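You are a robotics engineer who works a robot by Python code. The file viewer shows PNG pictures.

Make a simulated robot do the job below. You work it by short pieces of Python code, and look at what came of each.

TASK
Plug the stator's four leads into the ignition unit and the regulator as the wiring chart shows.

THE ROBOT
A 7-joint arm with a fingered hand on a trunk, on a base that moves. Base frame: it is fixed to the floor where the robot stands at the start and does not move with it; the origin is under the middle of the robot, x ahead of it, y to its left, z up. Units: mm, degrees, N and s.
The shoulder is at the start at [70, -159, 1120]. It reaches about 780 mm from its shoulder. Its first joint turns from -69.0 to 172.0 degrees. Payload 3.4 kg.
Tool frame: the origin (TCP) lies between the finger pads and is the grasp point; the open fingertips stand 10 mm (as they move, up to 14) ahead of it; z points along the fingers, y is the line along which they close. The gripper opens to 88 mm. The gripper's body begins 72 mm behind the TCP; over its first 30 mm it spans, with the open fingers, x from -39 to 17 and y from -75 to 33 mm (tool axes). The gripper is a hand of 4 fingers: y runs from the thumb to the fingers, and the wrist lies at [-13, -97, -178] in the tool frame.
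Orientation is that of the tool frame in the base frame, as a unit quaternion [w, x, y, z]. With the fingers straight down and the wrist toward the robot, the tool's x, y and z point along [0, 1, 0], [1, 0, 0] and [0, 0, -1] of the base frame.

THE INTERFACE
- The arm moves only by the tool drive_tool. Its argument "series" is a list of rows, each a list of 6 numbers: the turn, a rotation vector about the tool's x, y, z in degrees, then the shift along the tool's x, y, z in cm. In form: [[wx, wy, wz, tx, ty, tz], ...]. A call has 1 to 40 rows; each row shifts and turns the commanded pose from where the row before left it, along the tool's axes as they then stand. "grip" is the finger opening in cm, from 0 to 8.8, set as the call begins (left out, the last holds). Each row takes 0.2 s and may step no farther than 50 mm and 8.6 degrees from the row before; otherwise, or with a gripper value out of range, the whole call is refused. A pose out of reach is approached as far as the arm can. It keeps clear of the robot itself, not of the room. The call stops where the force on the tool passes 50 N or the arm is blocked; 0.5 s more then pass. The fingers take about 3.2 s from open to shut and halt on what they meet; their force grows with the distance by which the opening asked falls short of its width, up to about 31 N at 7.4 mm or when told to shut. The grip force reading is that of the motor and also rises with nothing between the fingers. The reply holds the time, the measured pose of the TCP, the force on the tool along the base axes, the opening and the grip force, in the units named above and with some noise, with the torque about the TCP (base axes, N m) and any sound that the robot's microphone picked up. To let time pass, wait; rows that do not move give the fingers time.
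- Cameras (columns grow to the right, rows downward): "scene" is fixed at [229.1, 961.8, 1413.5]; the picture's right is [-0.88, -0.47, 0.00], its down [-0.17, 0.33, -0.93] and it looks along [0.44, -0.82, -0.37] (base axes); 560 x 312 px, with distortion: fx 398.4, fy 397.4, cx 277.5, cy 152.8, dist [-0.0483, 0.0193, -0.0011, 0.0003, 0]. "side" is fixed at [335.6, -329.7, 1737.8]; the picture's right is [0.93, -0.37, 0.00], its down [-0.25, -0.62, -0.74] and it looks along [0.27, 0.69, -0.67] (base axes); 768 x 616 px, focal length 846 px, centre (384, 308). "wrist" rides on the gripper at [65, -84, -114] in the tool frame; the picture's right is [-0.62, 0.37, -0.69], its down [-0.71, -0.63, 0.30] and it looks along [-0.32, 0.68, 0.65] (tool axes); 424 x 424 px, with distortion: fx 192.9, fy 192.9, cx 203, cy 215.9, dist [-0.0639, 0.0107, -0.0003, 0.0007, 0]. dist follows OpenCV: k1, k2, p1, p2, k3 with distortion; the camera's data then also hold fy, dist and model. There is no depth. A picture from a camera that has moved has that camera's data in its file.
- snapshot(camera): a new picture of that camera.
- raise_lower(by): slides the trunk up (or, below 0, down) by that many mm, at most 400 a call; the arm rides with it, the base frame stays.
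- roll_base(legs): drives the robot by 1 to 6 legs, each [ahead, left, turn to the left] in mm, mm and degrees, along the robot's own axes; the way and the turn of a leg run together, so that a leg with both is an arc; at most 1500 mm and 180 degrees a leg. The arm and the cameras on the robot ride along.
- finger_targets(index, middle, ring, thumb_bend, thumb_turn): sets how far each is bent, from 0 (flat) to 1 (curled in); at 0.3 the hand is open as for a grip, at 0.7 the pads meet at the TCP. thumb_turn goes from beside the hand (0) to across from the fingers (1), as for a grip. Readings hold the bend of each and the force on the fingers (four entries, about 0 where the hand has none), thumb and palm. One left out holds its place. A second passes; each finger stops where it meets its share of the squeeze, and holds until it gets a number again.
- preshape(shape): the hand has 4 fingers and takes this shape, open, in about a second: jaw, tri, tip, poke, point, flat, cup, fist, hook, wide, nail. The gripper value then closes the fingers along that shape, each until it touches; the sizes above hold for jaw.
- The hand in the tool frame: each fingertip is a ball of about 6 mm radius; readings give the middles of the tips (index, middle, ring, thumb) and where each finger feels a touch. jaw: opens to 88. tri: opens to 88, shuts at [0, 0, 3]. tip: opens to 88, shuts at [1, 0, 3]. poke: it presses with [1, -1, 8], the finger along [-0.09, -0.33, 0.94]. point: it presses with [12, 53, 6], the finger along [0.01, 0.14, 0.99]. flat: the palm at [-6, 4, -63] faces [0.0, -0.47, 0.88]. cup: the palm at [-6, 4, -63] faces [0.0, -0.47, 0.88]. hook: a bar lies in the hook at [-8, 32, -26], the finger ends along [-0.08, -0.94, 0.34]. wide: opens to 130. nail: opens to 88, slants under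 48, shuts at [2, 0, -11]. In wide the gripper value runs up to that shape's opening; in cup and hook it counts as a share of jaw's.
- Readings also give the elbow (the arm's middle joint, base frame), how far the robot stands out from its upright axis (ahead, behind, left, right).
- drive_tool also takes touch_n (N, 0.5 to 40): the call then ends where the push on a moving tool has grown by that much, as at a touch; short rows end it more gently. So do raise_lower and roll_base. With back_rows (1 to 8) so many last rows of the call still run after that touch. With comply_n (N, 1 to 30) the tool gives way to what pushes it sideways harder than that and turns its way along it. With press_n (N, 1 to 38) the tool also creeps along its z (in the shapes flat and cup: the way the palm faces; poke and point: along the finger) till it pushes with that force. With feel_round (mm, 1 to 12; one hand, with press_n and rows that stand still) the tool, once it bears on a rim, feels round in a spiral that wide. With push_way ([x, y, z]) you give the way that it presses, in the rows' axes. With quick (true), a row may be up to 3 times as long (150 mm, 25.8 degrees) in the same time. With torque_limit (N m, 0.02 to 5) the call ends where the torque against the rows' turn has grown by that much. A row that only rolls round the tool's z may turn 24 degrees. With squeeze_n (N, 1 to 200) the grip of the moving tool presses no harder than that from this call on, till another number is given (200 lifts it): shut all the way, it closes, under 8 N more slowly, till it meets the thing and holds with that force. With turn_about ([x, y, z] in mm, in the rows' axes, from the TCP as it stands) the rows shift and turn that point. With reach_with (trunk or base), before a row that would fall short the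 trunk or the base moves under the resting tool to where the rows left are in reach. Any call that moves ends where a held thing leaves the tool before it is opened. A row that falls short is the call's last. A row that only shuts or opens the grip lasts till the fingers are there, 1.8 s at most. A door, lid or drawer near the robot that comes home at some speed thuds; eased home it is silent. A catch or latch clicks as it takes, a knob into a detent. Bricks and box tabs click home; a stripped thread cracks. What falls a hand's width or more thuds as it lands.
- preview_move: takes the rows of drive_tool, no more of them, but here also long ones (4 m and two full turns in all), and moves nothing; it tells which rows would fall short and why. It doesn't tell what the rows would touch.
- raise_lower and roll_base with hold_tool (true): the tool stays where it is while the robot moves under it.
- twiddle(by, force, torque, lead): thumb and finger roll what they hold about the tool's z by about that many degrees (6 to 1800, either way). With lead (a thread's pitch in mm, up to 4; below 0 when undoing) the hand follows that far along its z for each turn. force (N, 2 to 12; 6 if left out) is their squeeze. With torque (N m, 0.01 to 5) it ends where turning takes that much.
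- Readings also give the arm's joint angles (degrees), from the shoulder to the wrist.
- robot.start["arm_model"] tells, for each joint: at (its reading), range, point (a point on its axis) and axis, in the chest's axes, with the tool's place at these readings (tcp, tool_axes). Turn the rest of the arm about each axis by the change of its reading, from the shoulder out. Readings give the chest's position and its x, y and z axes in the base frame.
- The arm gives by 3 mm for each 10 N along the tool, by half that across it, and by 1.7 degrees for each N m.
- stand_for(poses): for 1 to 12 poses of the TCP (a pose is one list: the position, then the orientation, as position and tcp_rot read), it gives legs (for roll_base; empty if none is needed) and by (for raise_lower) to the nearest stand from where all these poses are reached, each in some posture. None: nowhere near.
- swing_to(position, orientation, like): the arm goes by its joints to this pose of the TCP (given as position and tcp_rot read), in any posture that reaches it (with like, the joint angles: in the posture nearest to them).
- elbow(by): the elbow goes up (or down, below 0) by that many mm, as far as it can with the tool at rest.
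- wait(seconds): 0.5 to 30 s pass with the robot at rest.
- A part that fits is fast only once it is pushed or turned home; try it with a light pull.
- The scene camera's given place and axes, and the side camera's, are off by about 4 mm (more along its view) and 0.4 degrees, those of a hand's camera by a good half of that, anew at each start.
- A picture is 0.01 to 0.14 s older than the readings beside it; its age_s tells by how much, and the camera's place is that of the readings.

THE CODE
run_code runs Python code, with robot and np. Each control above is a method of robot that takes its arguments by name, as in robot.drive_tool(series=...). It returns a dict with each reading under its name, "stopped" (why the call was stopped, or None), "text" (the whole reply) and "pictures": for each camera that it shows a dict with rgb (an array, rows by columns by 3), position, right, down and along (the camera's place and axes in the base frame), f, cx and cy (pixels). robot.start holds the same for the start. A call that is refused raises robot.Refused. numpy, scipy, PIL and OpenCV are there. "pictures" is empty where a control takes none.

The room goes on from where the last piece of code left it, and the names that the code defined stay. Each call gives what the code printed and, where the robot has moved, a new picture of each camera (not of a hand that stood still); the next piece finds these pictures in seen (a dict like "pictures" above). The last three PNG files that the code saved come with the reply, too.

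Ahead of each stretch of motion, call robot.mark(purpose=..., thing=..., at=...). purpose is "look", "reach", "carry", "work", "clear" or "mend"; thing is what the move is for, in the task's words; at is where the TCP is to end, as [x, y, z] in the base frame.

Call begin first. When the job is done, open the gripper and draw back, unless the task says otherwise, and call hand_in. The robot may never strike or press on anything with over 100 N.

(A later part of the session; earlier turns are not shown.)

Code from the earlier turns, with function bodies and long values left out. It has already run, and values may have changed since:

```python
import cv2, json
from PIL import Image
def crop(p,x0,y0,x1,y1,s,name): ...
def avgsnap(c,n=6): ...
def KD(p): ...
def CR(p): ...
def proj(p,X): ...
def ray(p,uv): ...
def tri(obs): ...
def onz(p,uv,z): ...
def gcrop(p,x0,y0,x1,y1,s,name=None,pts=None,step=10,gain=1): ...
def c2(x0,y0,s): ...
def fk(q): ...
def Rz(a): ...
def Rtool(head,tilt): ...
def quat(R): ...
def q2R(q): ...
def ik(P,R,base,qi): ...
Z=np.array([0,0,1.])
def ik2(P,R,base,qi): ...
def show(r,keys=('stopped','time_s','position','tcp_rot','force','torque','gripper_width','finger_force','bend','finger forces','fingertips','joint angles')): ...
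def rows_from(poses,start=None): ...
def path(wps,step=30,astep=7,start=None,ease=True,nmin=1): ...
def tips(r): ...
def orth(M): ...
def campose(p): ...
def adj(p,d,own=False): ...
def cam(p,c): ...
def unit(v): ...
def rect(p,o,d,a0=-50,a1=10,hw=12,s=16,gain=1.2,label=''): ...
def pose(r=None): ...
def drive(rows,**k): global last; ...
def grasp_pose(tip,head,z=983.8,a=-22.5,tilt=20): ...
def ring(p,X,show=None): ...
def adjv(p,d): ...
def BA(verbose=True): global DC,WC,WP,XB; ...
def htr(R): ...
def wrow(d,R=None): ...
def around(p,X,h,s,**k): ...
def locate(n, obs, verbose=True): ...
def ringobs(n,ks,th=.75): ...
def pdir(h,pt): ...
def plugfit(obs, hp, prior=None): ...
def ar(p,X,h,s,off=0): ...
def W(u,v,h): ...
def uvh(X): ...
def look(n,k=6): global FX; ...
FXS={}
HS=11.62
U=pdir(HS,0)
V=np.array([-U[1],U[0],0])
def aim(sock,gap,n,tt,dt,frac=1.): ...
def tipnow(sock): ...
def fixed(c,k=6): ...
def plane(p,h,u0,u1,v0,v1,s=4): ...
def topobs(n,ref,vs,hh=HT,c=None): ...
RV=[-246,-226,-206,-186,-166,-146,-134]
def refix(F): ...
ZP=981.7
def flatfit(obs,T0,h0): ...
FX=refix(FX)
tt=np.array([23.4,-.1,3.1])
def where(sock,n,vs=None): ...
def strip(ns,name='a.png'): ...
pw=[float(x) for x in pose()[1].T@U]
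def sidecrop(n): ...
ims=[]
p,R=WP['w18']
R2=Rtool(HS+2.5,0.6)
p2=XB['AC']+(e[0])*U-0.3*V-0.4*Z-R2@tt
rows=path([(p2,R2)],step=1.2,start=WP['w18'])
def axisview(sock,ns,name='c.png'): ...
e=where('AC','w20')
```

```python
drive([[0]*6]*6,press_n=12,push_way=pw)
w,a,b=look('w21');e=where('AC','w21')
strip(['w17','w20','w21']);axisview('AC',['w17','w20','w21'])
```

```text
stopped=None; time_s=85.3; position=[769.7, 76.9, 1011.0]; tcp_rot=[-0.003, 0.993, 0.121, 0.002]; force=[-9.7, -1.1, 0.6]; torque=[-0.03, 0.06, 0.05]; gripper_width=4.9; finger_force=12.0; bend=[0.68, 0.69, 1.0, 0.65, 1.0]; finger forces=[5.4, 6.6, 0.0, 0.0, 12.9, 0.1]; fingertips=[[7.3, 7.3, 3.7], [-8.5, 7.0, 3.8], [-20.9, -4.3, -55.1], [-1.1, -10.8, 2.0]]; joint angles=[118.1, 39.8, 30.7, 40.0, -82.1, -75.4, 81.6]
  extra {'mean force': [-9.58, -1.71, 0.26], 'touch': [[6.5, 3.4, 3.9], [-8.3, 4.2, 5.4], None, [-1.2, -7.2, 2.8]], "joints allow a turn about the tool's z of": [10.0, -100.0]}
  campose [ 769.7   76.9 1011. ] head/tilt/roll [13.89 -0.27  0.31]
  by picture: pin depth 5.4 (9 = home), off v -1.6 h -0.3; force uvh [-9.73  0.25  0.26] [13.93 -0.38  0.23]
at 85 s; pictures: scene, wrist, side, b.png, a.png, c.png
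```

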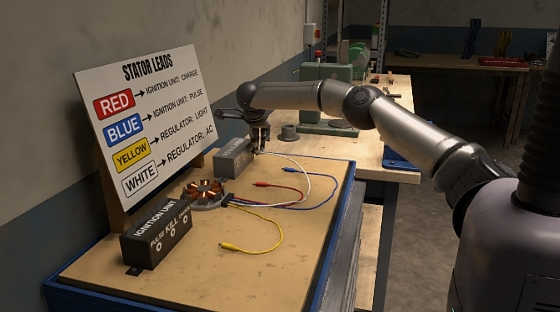

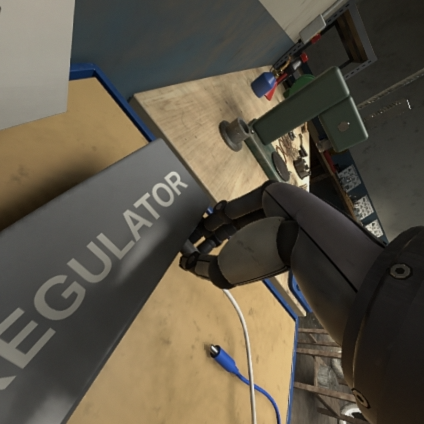

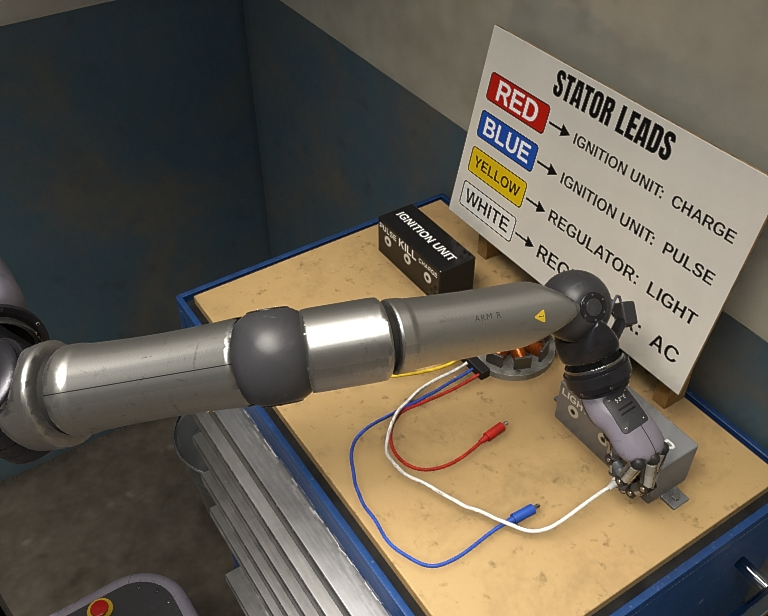

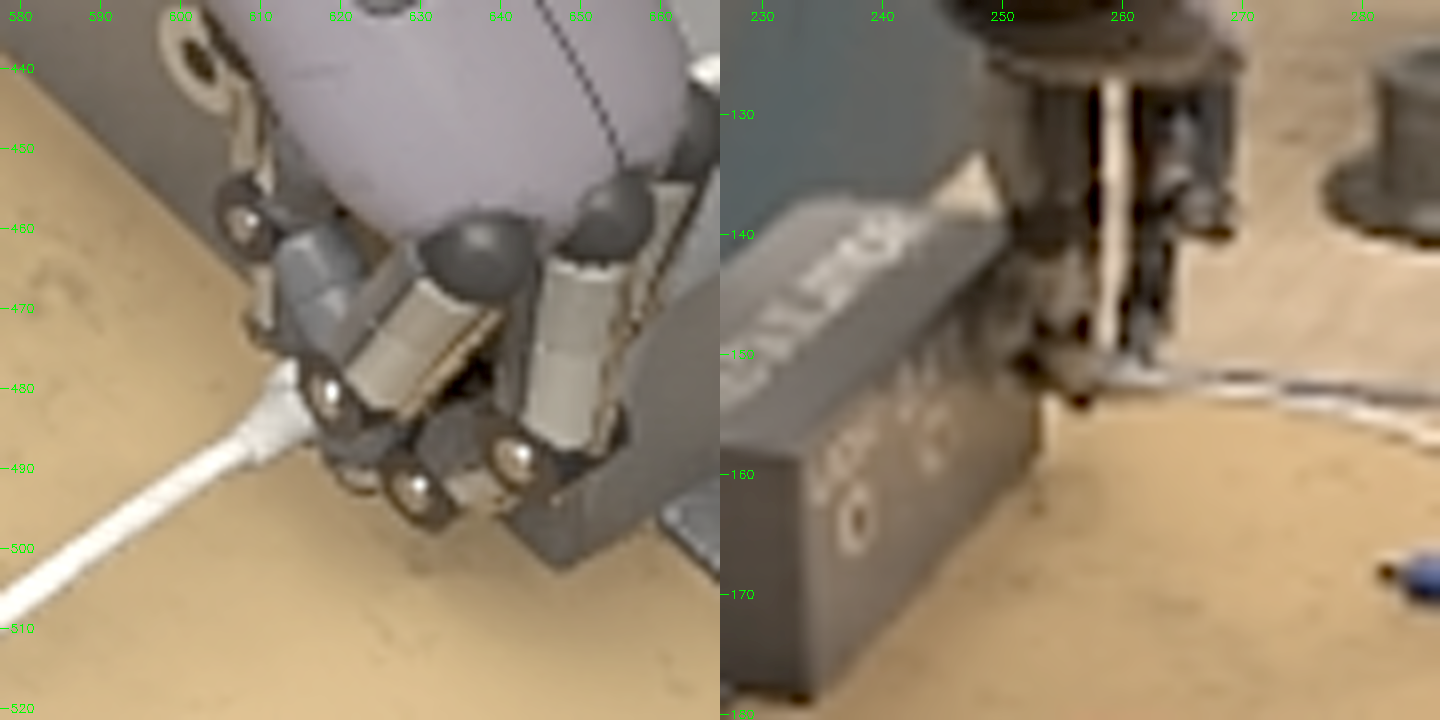

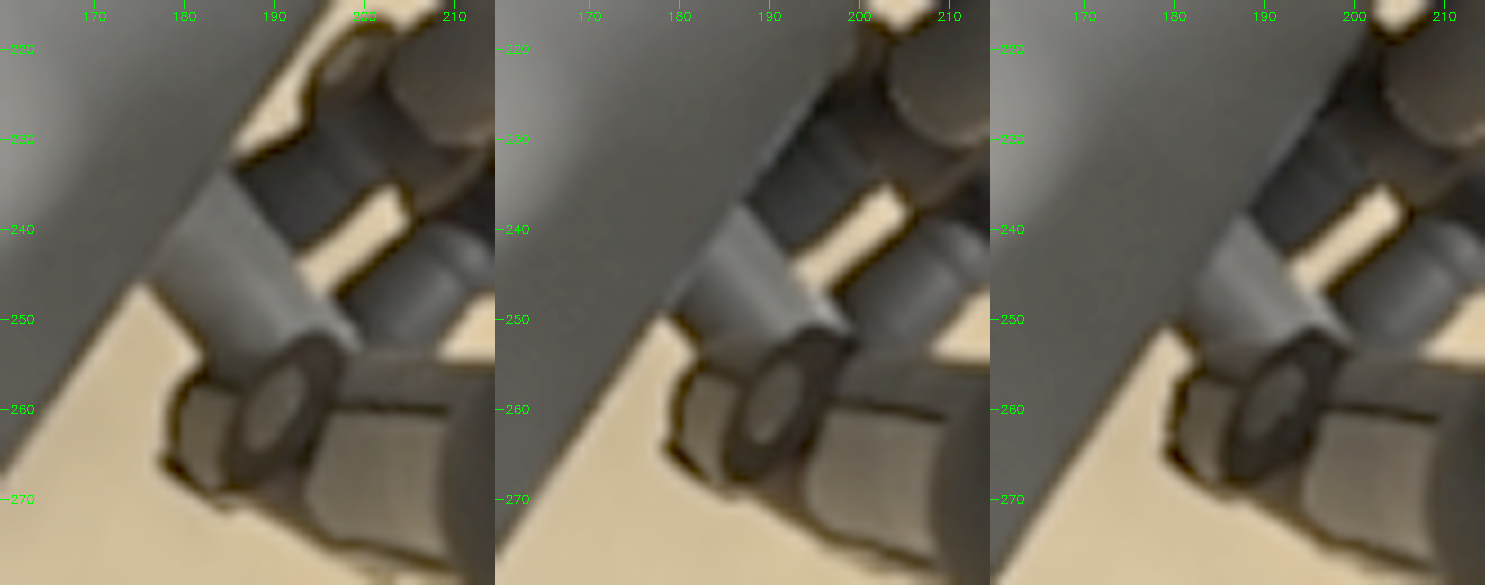

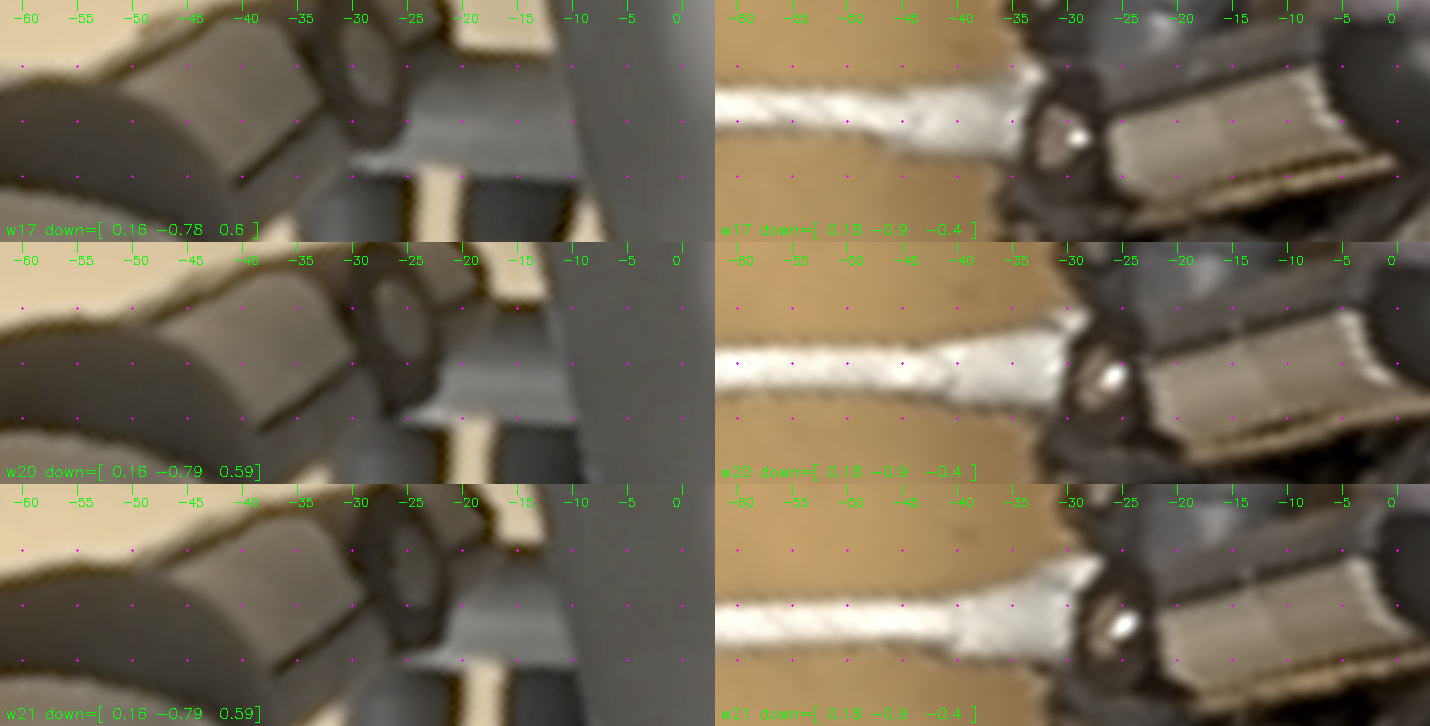

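```python
r=drive([wrow(.5*U+.4*V)]*4+[[0]*6]*6,press_n=14,push_way=pw)
w,a,b=look('w22');e=where('AC','w22')
strip(['w17','w21','w22']);axisview('AC',['w17','w21','w22'])
```

```text
stopped=None; time_s=87.6; position=[775.0, 78.5, 1013.4]; tcp_rot=[-0.002, 0.993, 0.121, 0.003]; force=[-10.7, -2.9, 1.3]; torque=[-0.01, 0.0, -0.03]; gripper_width=4.9; finger_force=12.0; bend=[0.68, 0.69, 1.0, 0.65, 1.0]; finger forces=[8.1, 6.7, 0.1, 0.1, 12.3, 0.0]; fingertips=[[7.3, 7.3, 3.7], [-8.3, 7.1, 3.1], [-20.9, -4.3, -55.1], [-0.2, -10.6, 1.9]]; joint angles=[116.3, 38.4, 31.3, 36.7, -81.2, -75.7, 80.3]
  extra {'mean force': [-9.52, -3.03, 0.65], 'touch': [[7.2, 3.6, 3.8], [-7.7, 2.7, 3.8], None, [0.0, -7.6, 3.9]], "joints allow a turn about the tool's z of": [0.0, -100.0], 'heard': 'snap'}
  campose [ 775.    78.5 1013.4] head/tilt/roll [13.89 -0.37  0.19]
  by picture: pin depth 9.8 (9 = home), off v -0.7 h 0.8; force uvh [-9.94 -1.05  0.65] [13.8  -0.35  0.11]
at 88 s; pictures: scene, wrist, side, b.png, a.png, c.png
```

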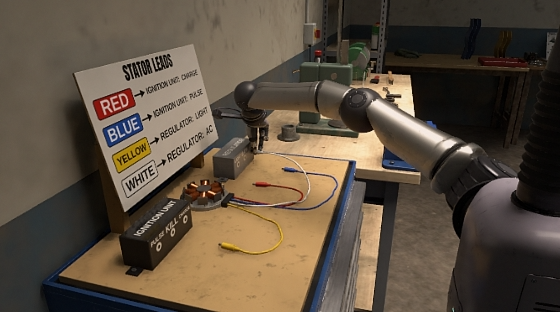

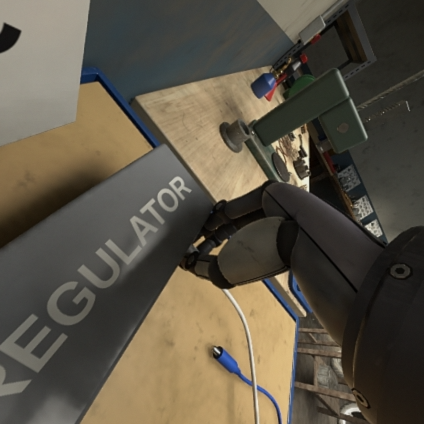

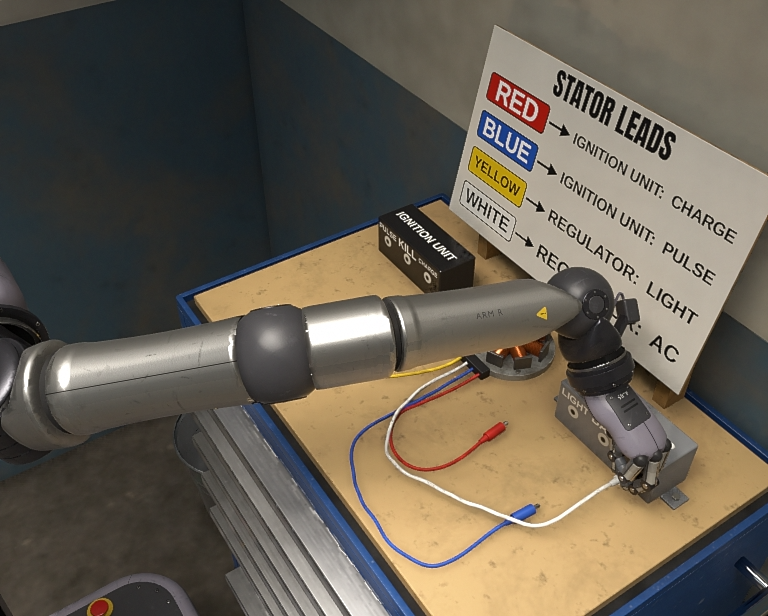

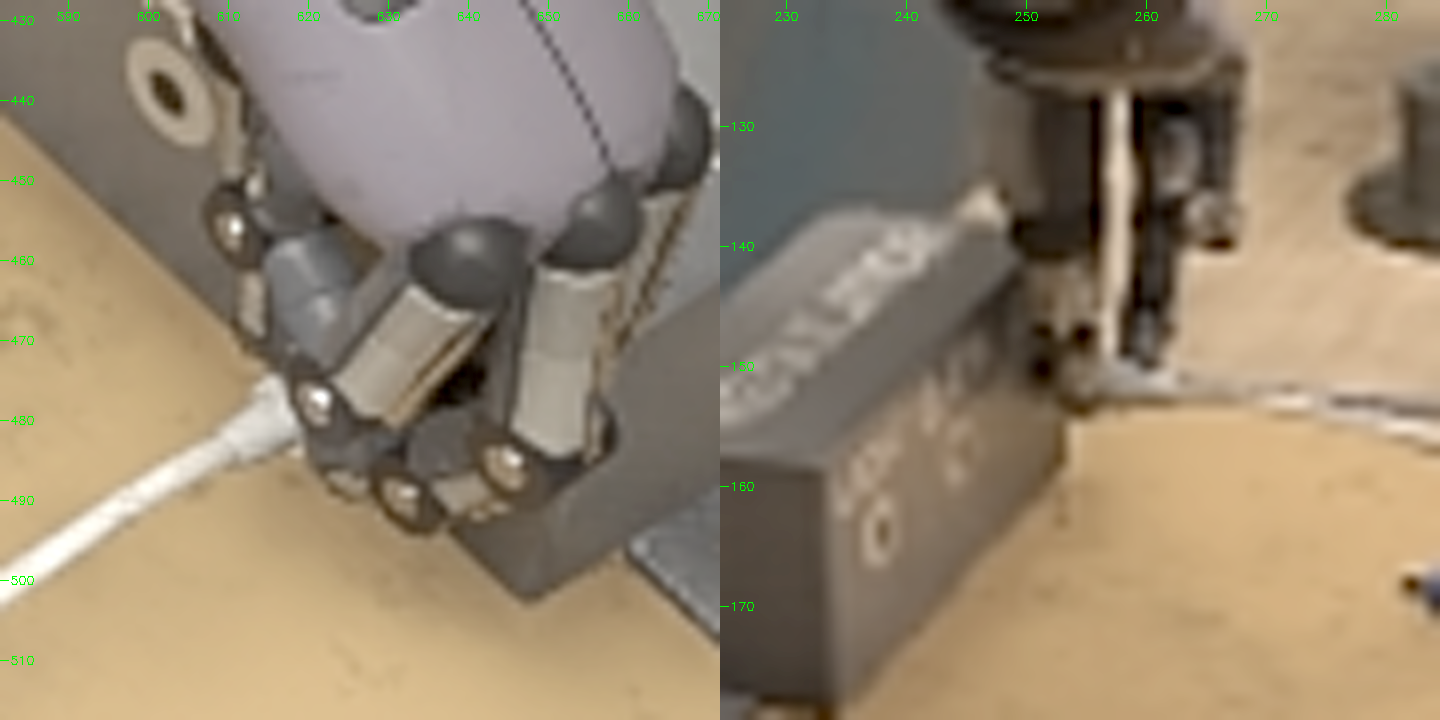

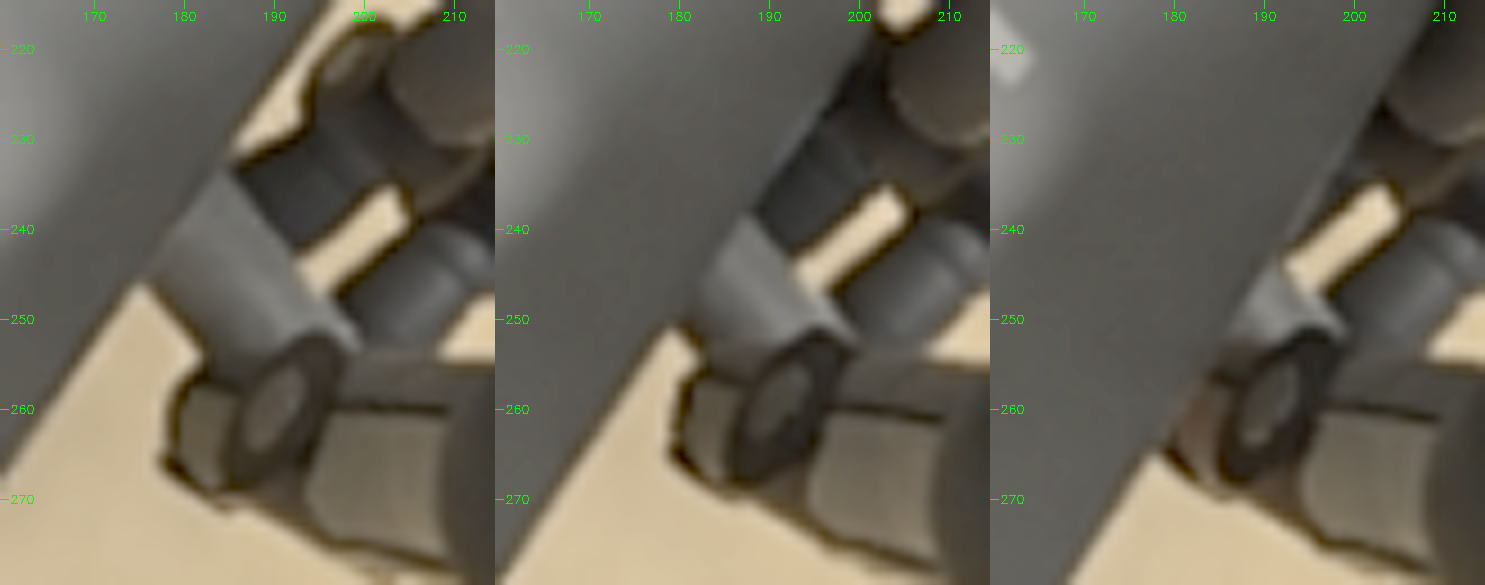

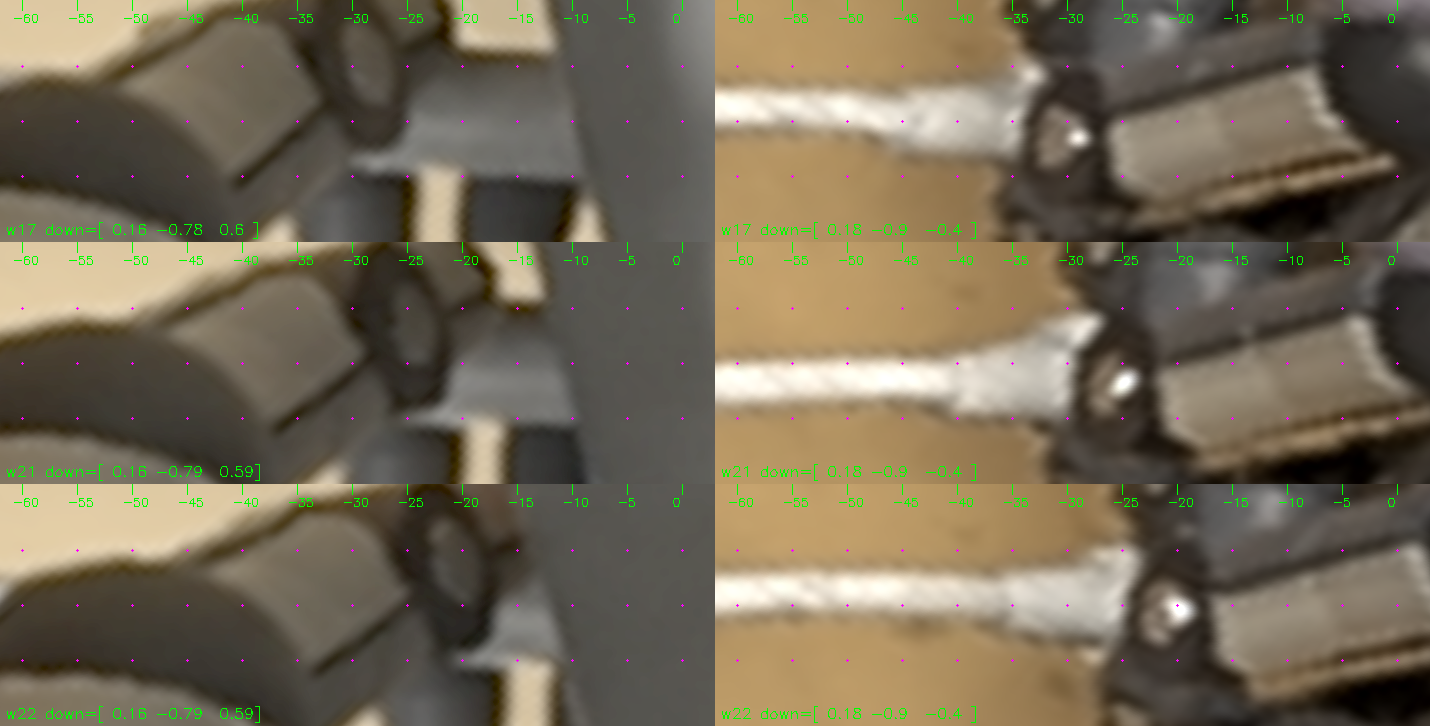

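```python
robot.mark(purpose='work',thing="the white lead's plug, a light pull to check it",at=WP['w22'][0].tolist())
r=drive([[0]*6]*7,press_n=3,push_way=[-x for x in pw])
w,a,b=look('w23');e=where('AC','w23')
axisview('AC',['w22','w23'])
```

```text
stopped=None; time_s=89.3; position=[770.5, 79.1, 1013.4]; tcp_rot=[-0.002, 0.992, 0.125, 0.007]; force=[2.9, -0.8, 2.1]; torque=[0.06, -0.02, 0.01]; gripper_width=3.9; finger_force=11.8; bend=[0.66, 0.7, 1.0, 0.66, 1.0]; finger forces=[6.2, 5.5, 0.0, 0.0, 11.0, 0.0]; fingertips=[[7.6, 7.5, 3.9], [-8.3, 5.8, 2.9], [-20.9, -4.3, -55.1], [2.9, -11.4, 3.3]]; joint angles=[120.4, 40.7, 29.6, 43.6, -82.8, -74.9, 83.4]
  extra {'mean force': [-0.66, -1.95, 1.88], 'touch': [[8.4, 4.5, 5.7], [-7.6, 3.1, 4.0], None, [1.7, -7.4, 3.9]], "joints allow a turn about the tool's z of": [10.0, -100.0]}
  campose [ 770.5   79.1 1013.4] head/tilt/roll [14.36 -0.82  0.13]
  by picture: pin depth 6.7 (9 = home), off v 1.4 h 0.6; force uvh [-1.04 -1.78  1.88] [14.24 -0.9   0.08]
at 89 s; pictures: scene, wrist, side, a.png, b.png, c.png
```

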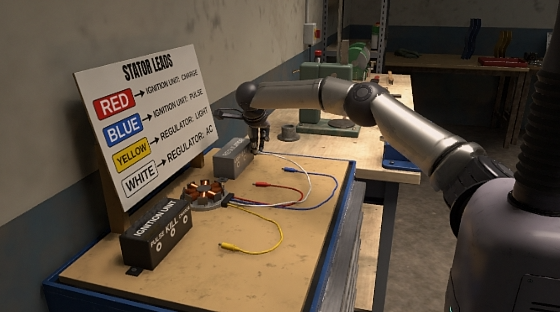

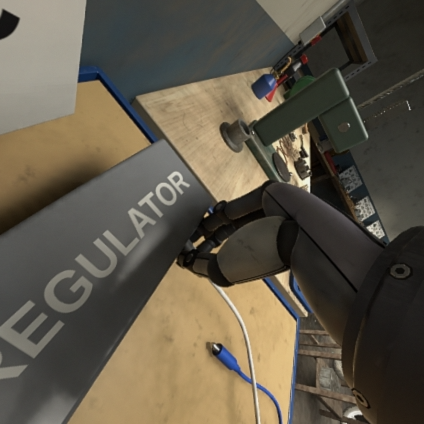

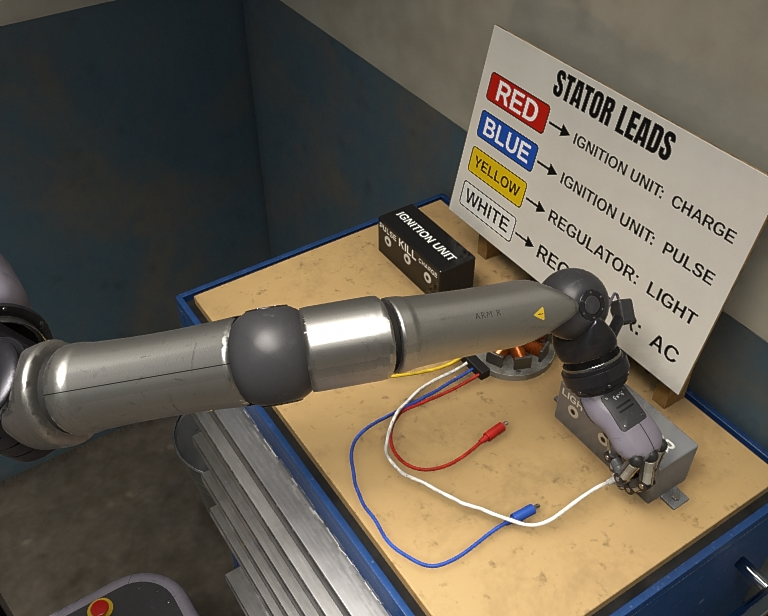

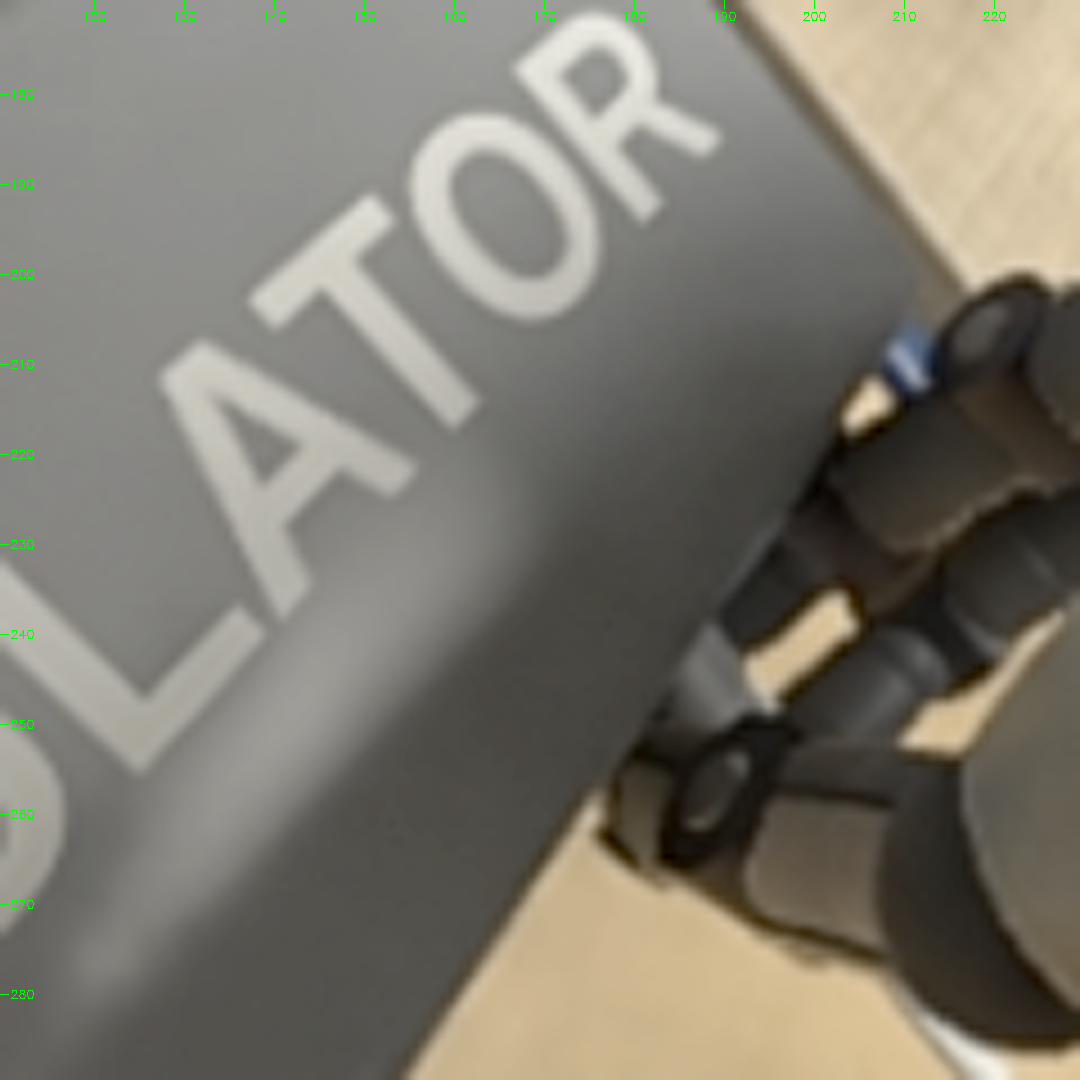

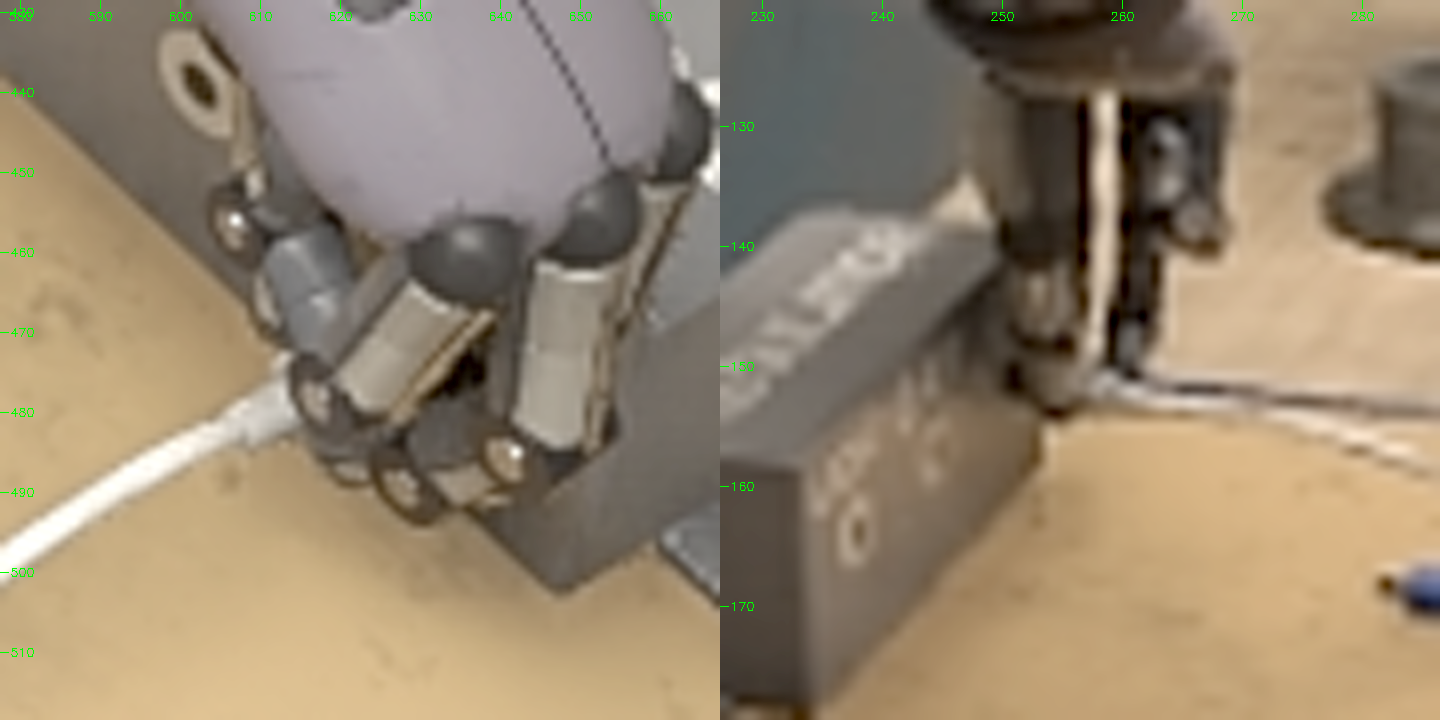

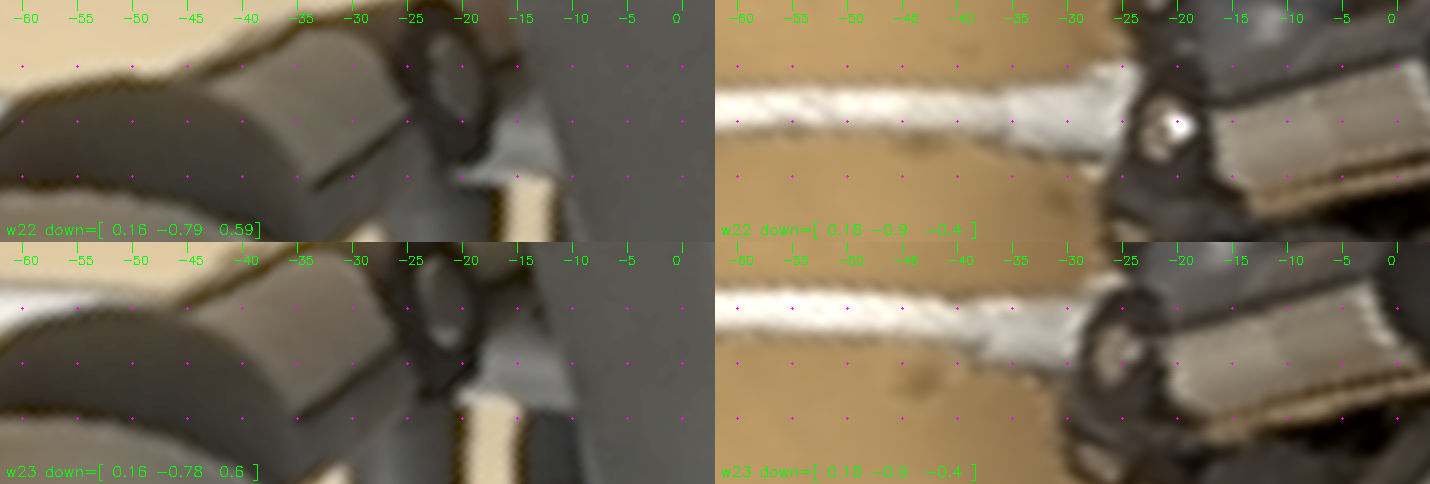

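```python
def hd(k): e=XB[k+'_tip']-XB[k+'_tail'];return np.degrees(np.arctan2(e[1],e[0]))
TR=XB['R_tip'].copy();HR=hd('R');print(TR,HR)
i0=rect(WC['side'],TR,pdir(HR,0),hw=9);i1=rect(refix(FX)['side'],TR,pdir(HR,0),hw=9)
sh=cv2.phaseCorrelate(i0[30:-30,:,1].astype(np.float32),i1[30:-30,:,1].astype(np.float32));print(sh)
dif=np.abs(WC['side']['rgb'][415:450,470:515].astype(int)-FX['side']['rgb'][415:450,470:515]).mean();print(dif)
assert np.hypot(*sh[0])<24
p,R=WP['w23']
robot.mark(purpose='clear',thing="the white lead's plug",at=(p+25*Z-8*U).tolist())
drive([wrow(-1.0*V),[0]*6,[0]*6],grip=2.6)
p=p-1.0*V
gp,gR=grasp_pose(TR,HR,z=ZP+.5,a=-24.3,tilt=0)
robot.mark(purpose='reach',thing="the red lead's plug",at=gp.tolist())
rows=path([(p+26*Z-6*U,R),(W(-25,-170,75),Rtool(16.5,0)),(gp+[0,0,32],gR),(gp+[0,0,4],gR)],step=17,start=(p,R))
drive(rows);print(gp)
w,a,b=look('w24')
locate('w24',topobs('w24',WC['side'],RV,60.66)+ringobs('w24',('LIGHT','BATT')))
FX=refix(FX)
Image.fromarray(np.vstack([rect(WC['w24'],TR,pdir(HR,0),a0=-55,hw=10,gain=1.4),rect(FX['side'],TR,pdir(HR,0),a0=-55,hw=10),rect(FX['side'],XB['AC'],U,a0=-55,hw=10,gain=.9)])).save('c.png')
```

```text
[704.01 210.6  981.68] 18.647638851336993
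((-0.0210921792952945, 0.024684856711516545), 0.6869907497035133)
27.685079365079364
stopped=None; time_s=90.4; position=[768.0, 79.3, 1010.8]; tcp_rot=[-0.003, 0.992, 0.123, 0.005]; force=[0.2, 0.1, 0.0]; torque=[-0.02, 0.01, -0.01]; gripper_width=22.6; finger_force=0.0; bend=[0.57, 0.59, 0.98, 0.59, 1.0]; finger forces=[0.0, 0.0, 0.0, 0.1, 0.0, 0.1]; fingertips=[[6.5, 18.8, 3.1], [-8.0, 18.3, 3.0], [-21.0, -5.0, -49.8], [1.3, -19.6, 2.3]]; joint angles=[120.6, 41.0, 29.4, 44.4, -82.9, -74.9, 83.7]
  extra {'mean force': [0.6, -0.1, 0.12], "joints allow a turn about the tool's z of": [10.0, -100.0]}
  campose [ 768.    79.3 1010.8] head/tilt/roll [14.13 -0.61  0.27]
stopped=None; time_s=94.2; position=[678.8, 202.3, 989.0]; tcp_rot=[-0.002, 0.987, 0.16, -0.004]; force=[-0.3, -0.7, -0.4]; torque=[0.0, -0.01, 0.01]; gripper_width=24.9; finger_force=0.0; bend=[0.58, 0.58, 0.95, 0.59, 1.0]; finger forces=[0.0, 0.0, 0.0, 0.0, 0.0, 0.0]; fingertips=[[6.3, 19.4, 3.3], [-7.6, 19.5, 3.3], [-20.7, -5.3, -45.6], [0.5, -19.9, 2.3]]; joint angles=[140.8, 44.7, 23.7, 92.3, -90.6, -80.3, 113.9]
  extra {"joints allow a turn about the tool's z of": [80.0, -190.0]}
  campose [678.8 202.3 989. ] head/tilt/roll [18.42  0.42  0.3 ]
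[681.08 202.55 985.2 ]
w24 [678.95 202.86 988.75] [18.48  0.38  0.24] res [ 0.2 -0.1  0.2 -0.1  0.4 -0.1  0.1 -0.  -0.   0.  -0.2  0.1 -0.3  0.1]
at 94 s; pictures: scene, wrist, side, a.png, b.png, c.png
```

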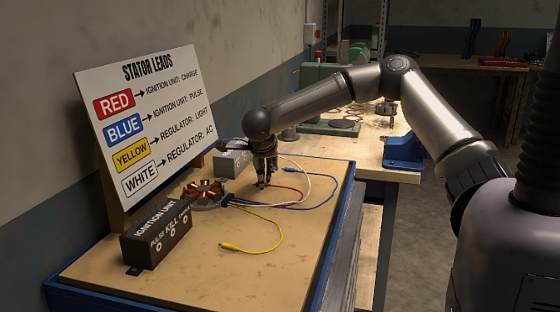

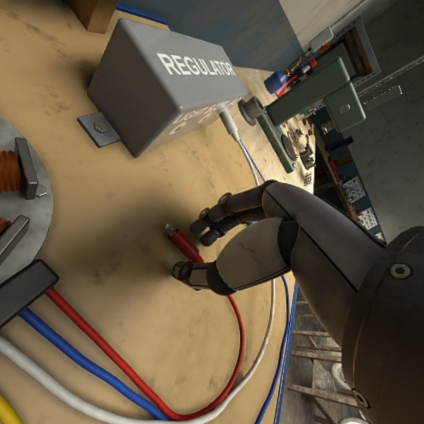

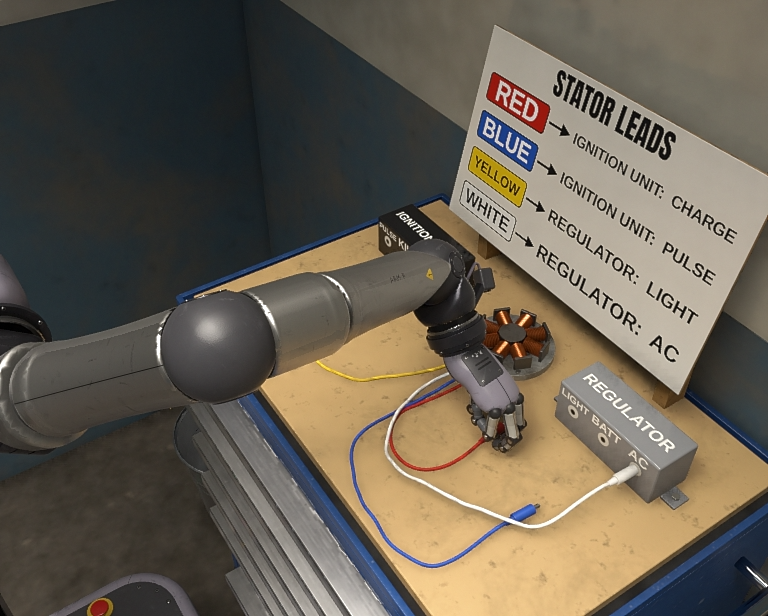

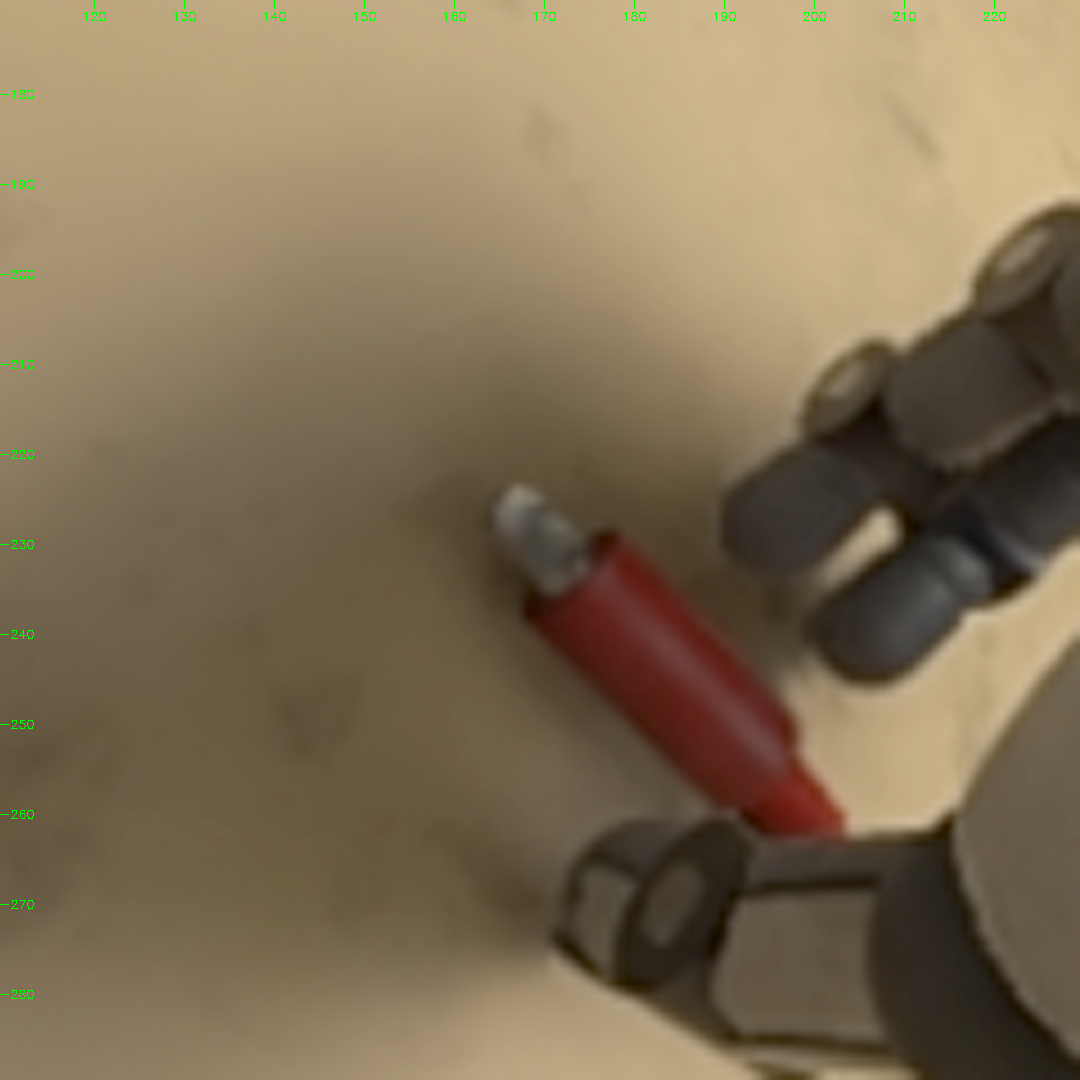

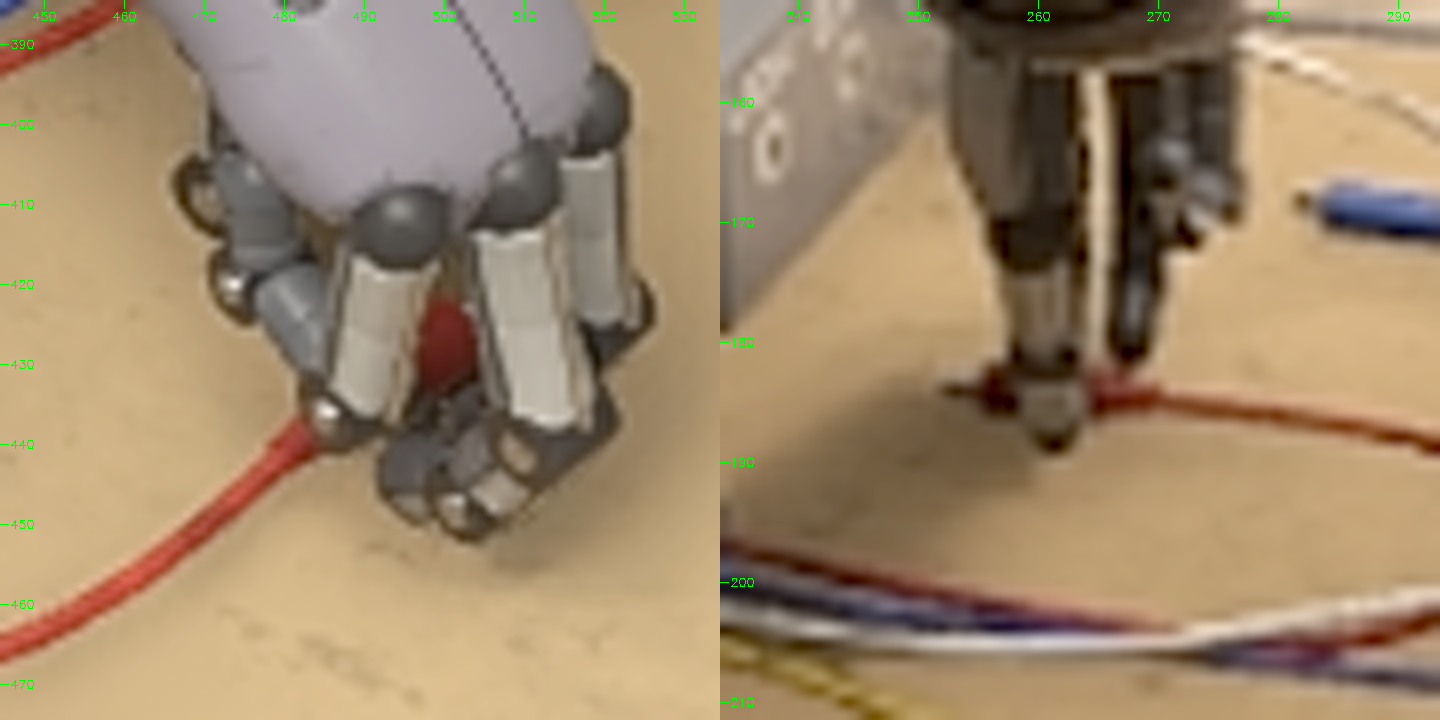

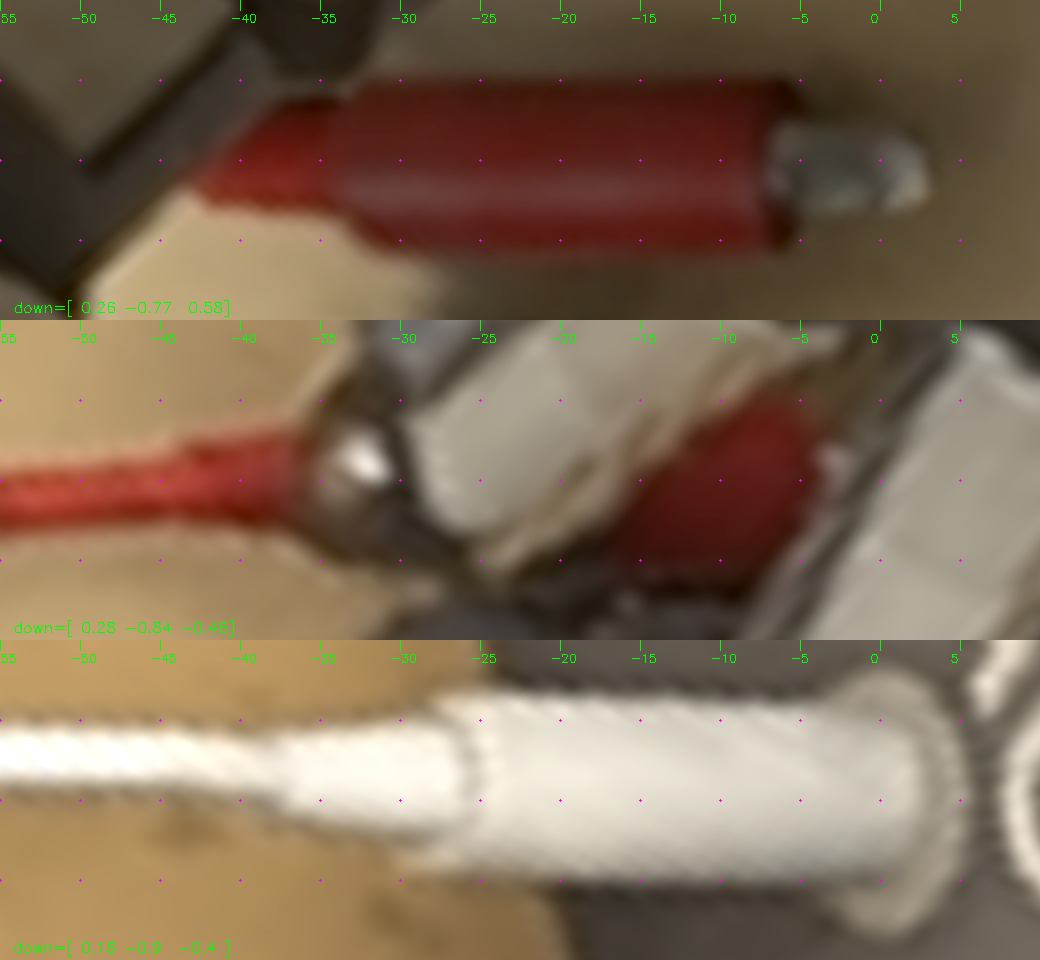

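```python
def seat_and_grip(n,Tp,Hp,a=-23.9):
    gp,gR=grasp_pose(Tp,Hp,z=ZP+.5,a=a,tilt=0);e=gp-WP[n][0];dz=min(e[2]+1.2,-.5);e[2]=0;print('shift',e,dz)
    drive([wrow(e*.6+[0,0,dz*.3]),wrow(e*.4+[0,0,dz*.4]),wrow([0,0,dz*.3]),[0]*6])
    drive([[0]*6]*3,press_n=4)
    drive([[0]*6],grip=0,squeeze_n=12,press_n=4)
TR2=TR+np.array([.2,-.4,0])
seat_and_grip('w24',TR2,HR)
w,a,b=look('w25')
locate('w25',topobs('w25',WC['side'],RV,60.66)+ringobs('w25',('LIGHT','BATT')))
```

```text
shift [ 2.71 -0.58  0.  ] -2.345098186445557
stopped=None; time_s=95.1; position=[682.1, 203.3, 987.3]; tcp_rot=[-0.002, 0.987, 0.16, -0.005]; force=[-1.6, 0.4, 0.3]; torque=[-0.01, 0.01, -0.01]; gripper_width=24.9; finger_force=0.0; bend=[0.58, 0.58, 0.95, 0.59, 1.0]; finger forces=[0.0, 0.0, 0.1, 0.0, 0.0, 0.0]; fingertips=[[6.3, 19.4, 3.3], [-7.6, 19.5, 3.3], [-20.7, -5.3, -45.6], [0.5, -19.9, 2.3]]; joint angles=[140.1, 44.3, 23.9, 91.3, -90.5, -79.9, 113.6]
  extra {"joints allow a turn about the tool's z of": [80.0, -190.0]}
  campose [682.1 203.3 987.3] head/tilt/roll [18.42  0.53  0.32]
stopped=None; time_s=96.0; position=[682.5, 203.4, 985.1]; tcp_rot=[-0.003, 0.987, 0.16, -0.004]; force=[-0.2, 0.1, 4.0]; torque=[0.07, 0.04, -0.01]; gripper_width=25.4; finger_force=0.0; bend=[0.58, 0.58, 0.95, 0.59, 1.0]; finger forces=[0.0, 0.9, 0.0, 0.0, 3.9, 0.0]; fingertips=[[6.3, 19.4, 3.3], [-7.5, 19.6, 3.6], [-20.7, -5.3, -45.6], [0.5, -19.9, 2.3]]; joint angles=[139.8, 44.3, 23.7, 91.4, -90.6, -79.5, 113.9]
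  extra {'mean force': [-0.18, 0.24, 1.01], 'touch': [None, [-9.3, 16.3, 10.2], None, [3.8, -23.3, 10.7]], "joints allow a turn about the tool's z of": [80.0, -190.0]}
  campose [682.5 203.4 985.1] head/tilt/roll [18.42  0.4   0.41]
stopped=None; time_s=97.8; position=[682.0, 203.3, 985.1]; tcp_rot=[-0.003, 0.987, 0.16, -0.005]; force=[-1.0, 0.6, 2.9]; torque=[0.05, 0.0, -0.02]; gripper_width=6.3; finger_force=11.8; bend=[0.68, 0.68, 0.99, 0.67, 1.0]; finger forces=[5.1, 7.7, 0.1, 0.0, 13.6, 0.1]; fingertips=[[7.2, 9.9, 3.7], [-7.2, 7.8, 3.2], [-21.1, -6.1, -50.8], [0.8, -9.9, 2.1]]; joint angles=[139.9, 44.3, 23.6, 91.5, -90.6, -79.5, 113.9]
  extra {'touch': [[7.2, 5.1, 2.8], [-6.5, 4.6, 4.4], None, [2.4, -6.7, 3.2]], "joints allow a turn about the tool's z of": [80.0, -190.0]}
  campose [682.  203.3 985.1] head/tilt/roll [18.42  0.51  0.43]
w25 [681.11 202.78 984.68] [18.45  0.39  0.29] res [ 0.3 -0.3  0.4 -0.2  0.5 -0.1  0.2  0.   0.   0.2 -0.2  0.4 -0.1  0.5]
at 98 s; pictures: scene, wrist, side, a.png, b.png
```

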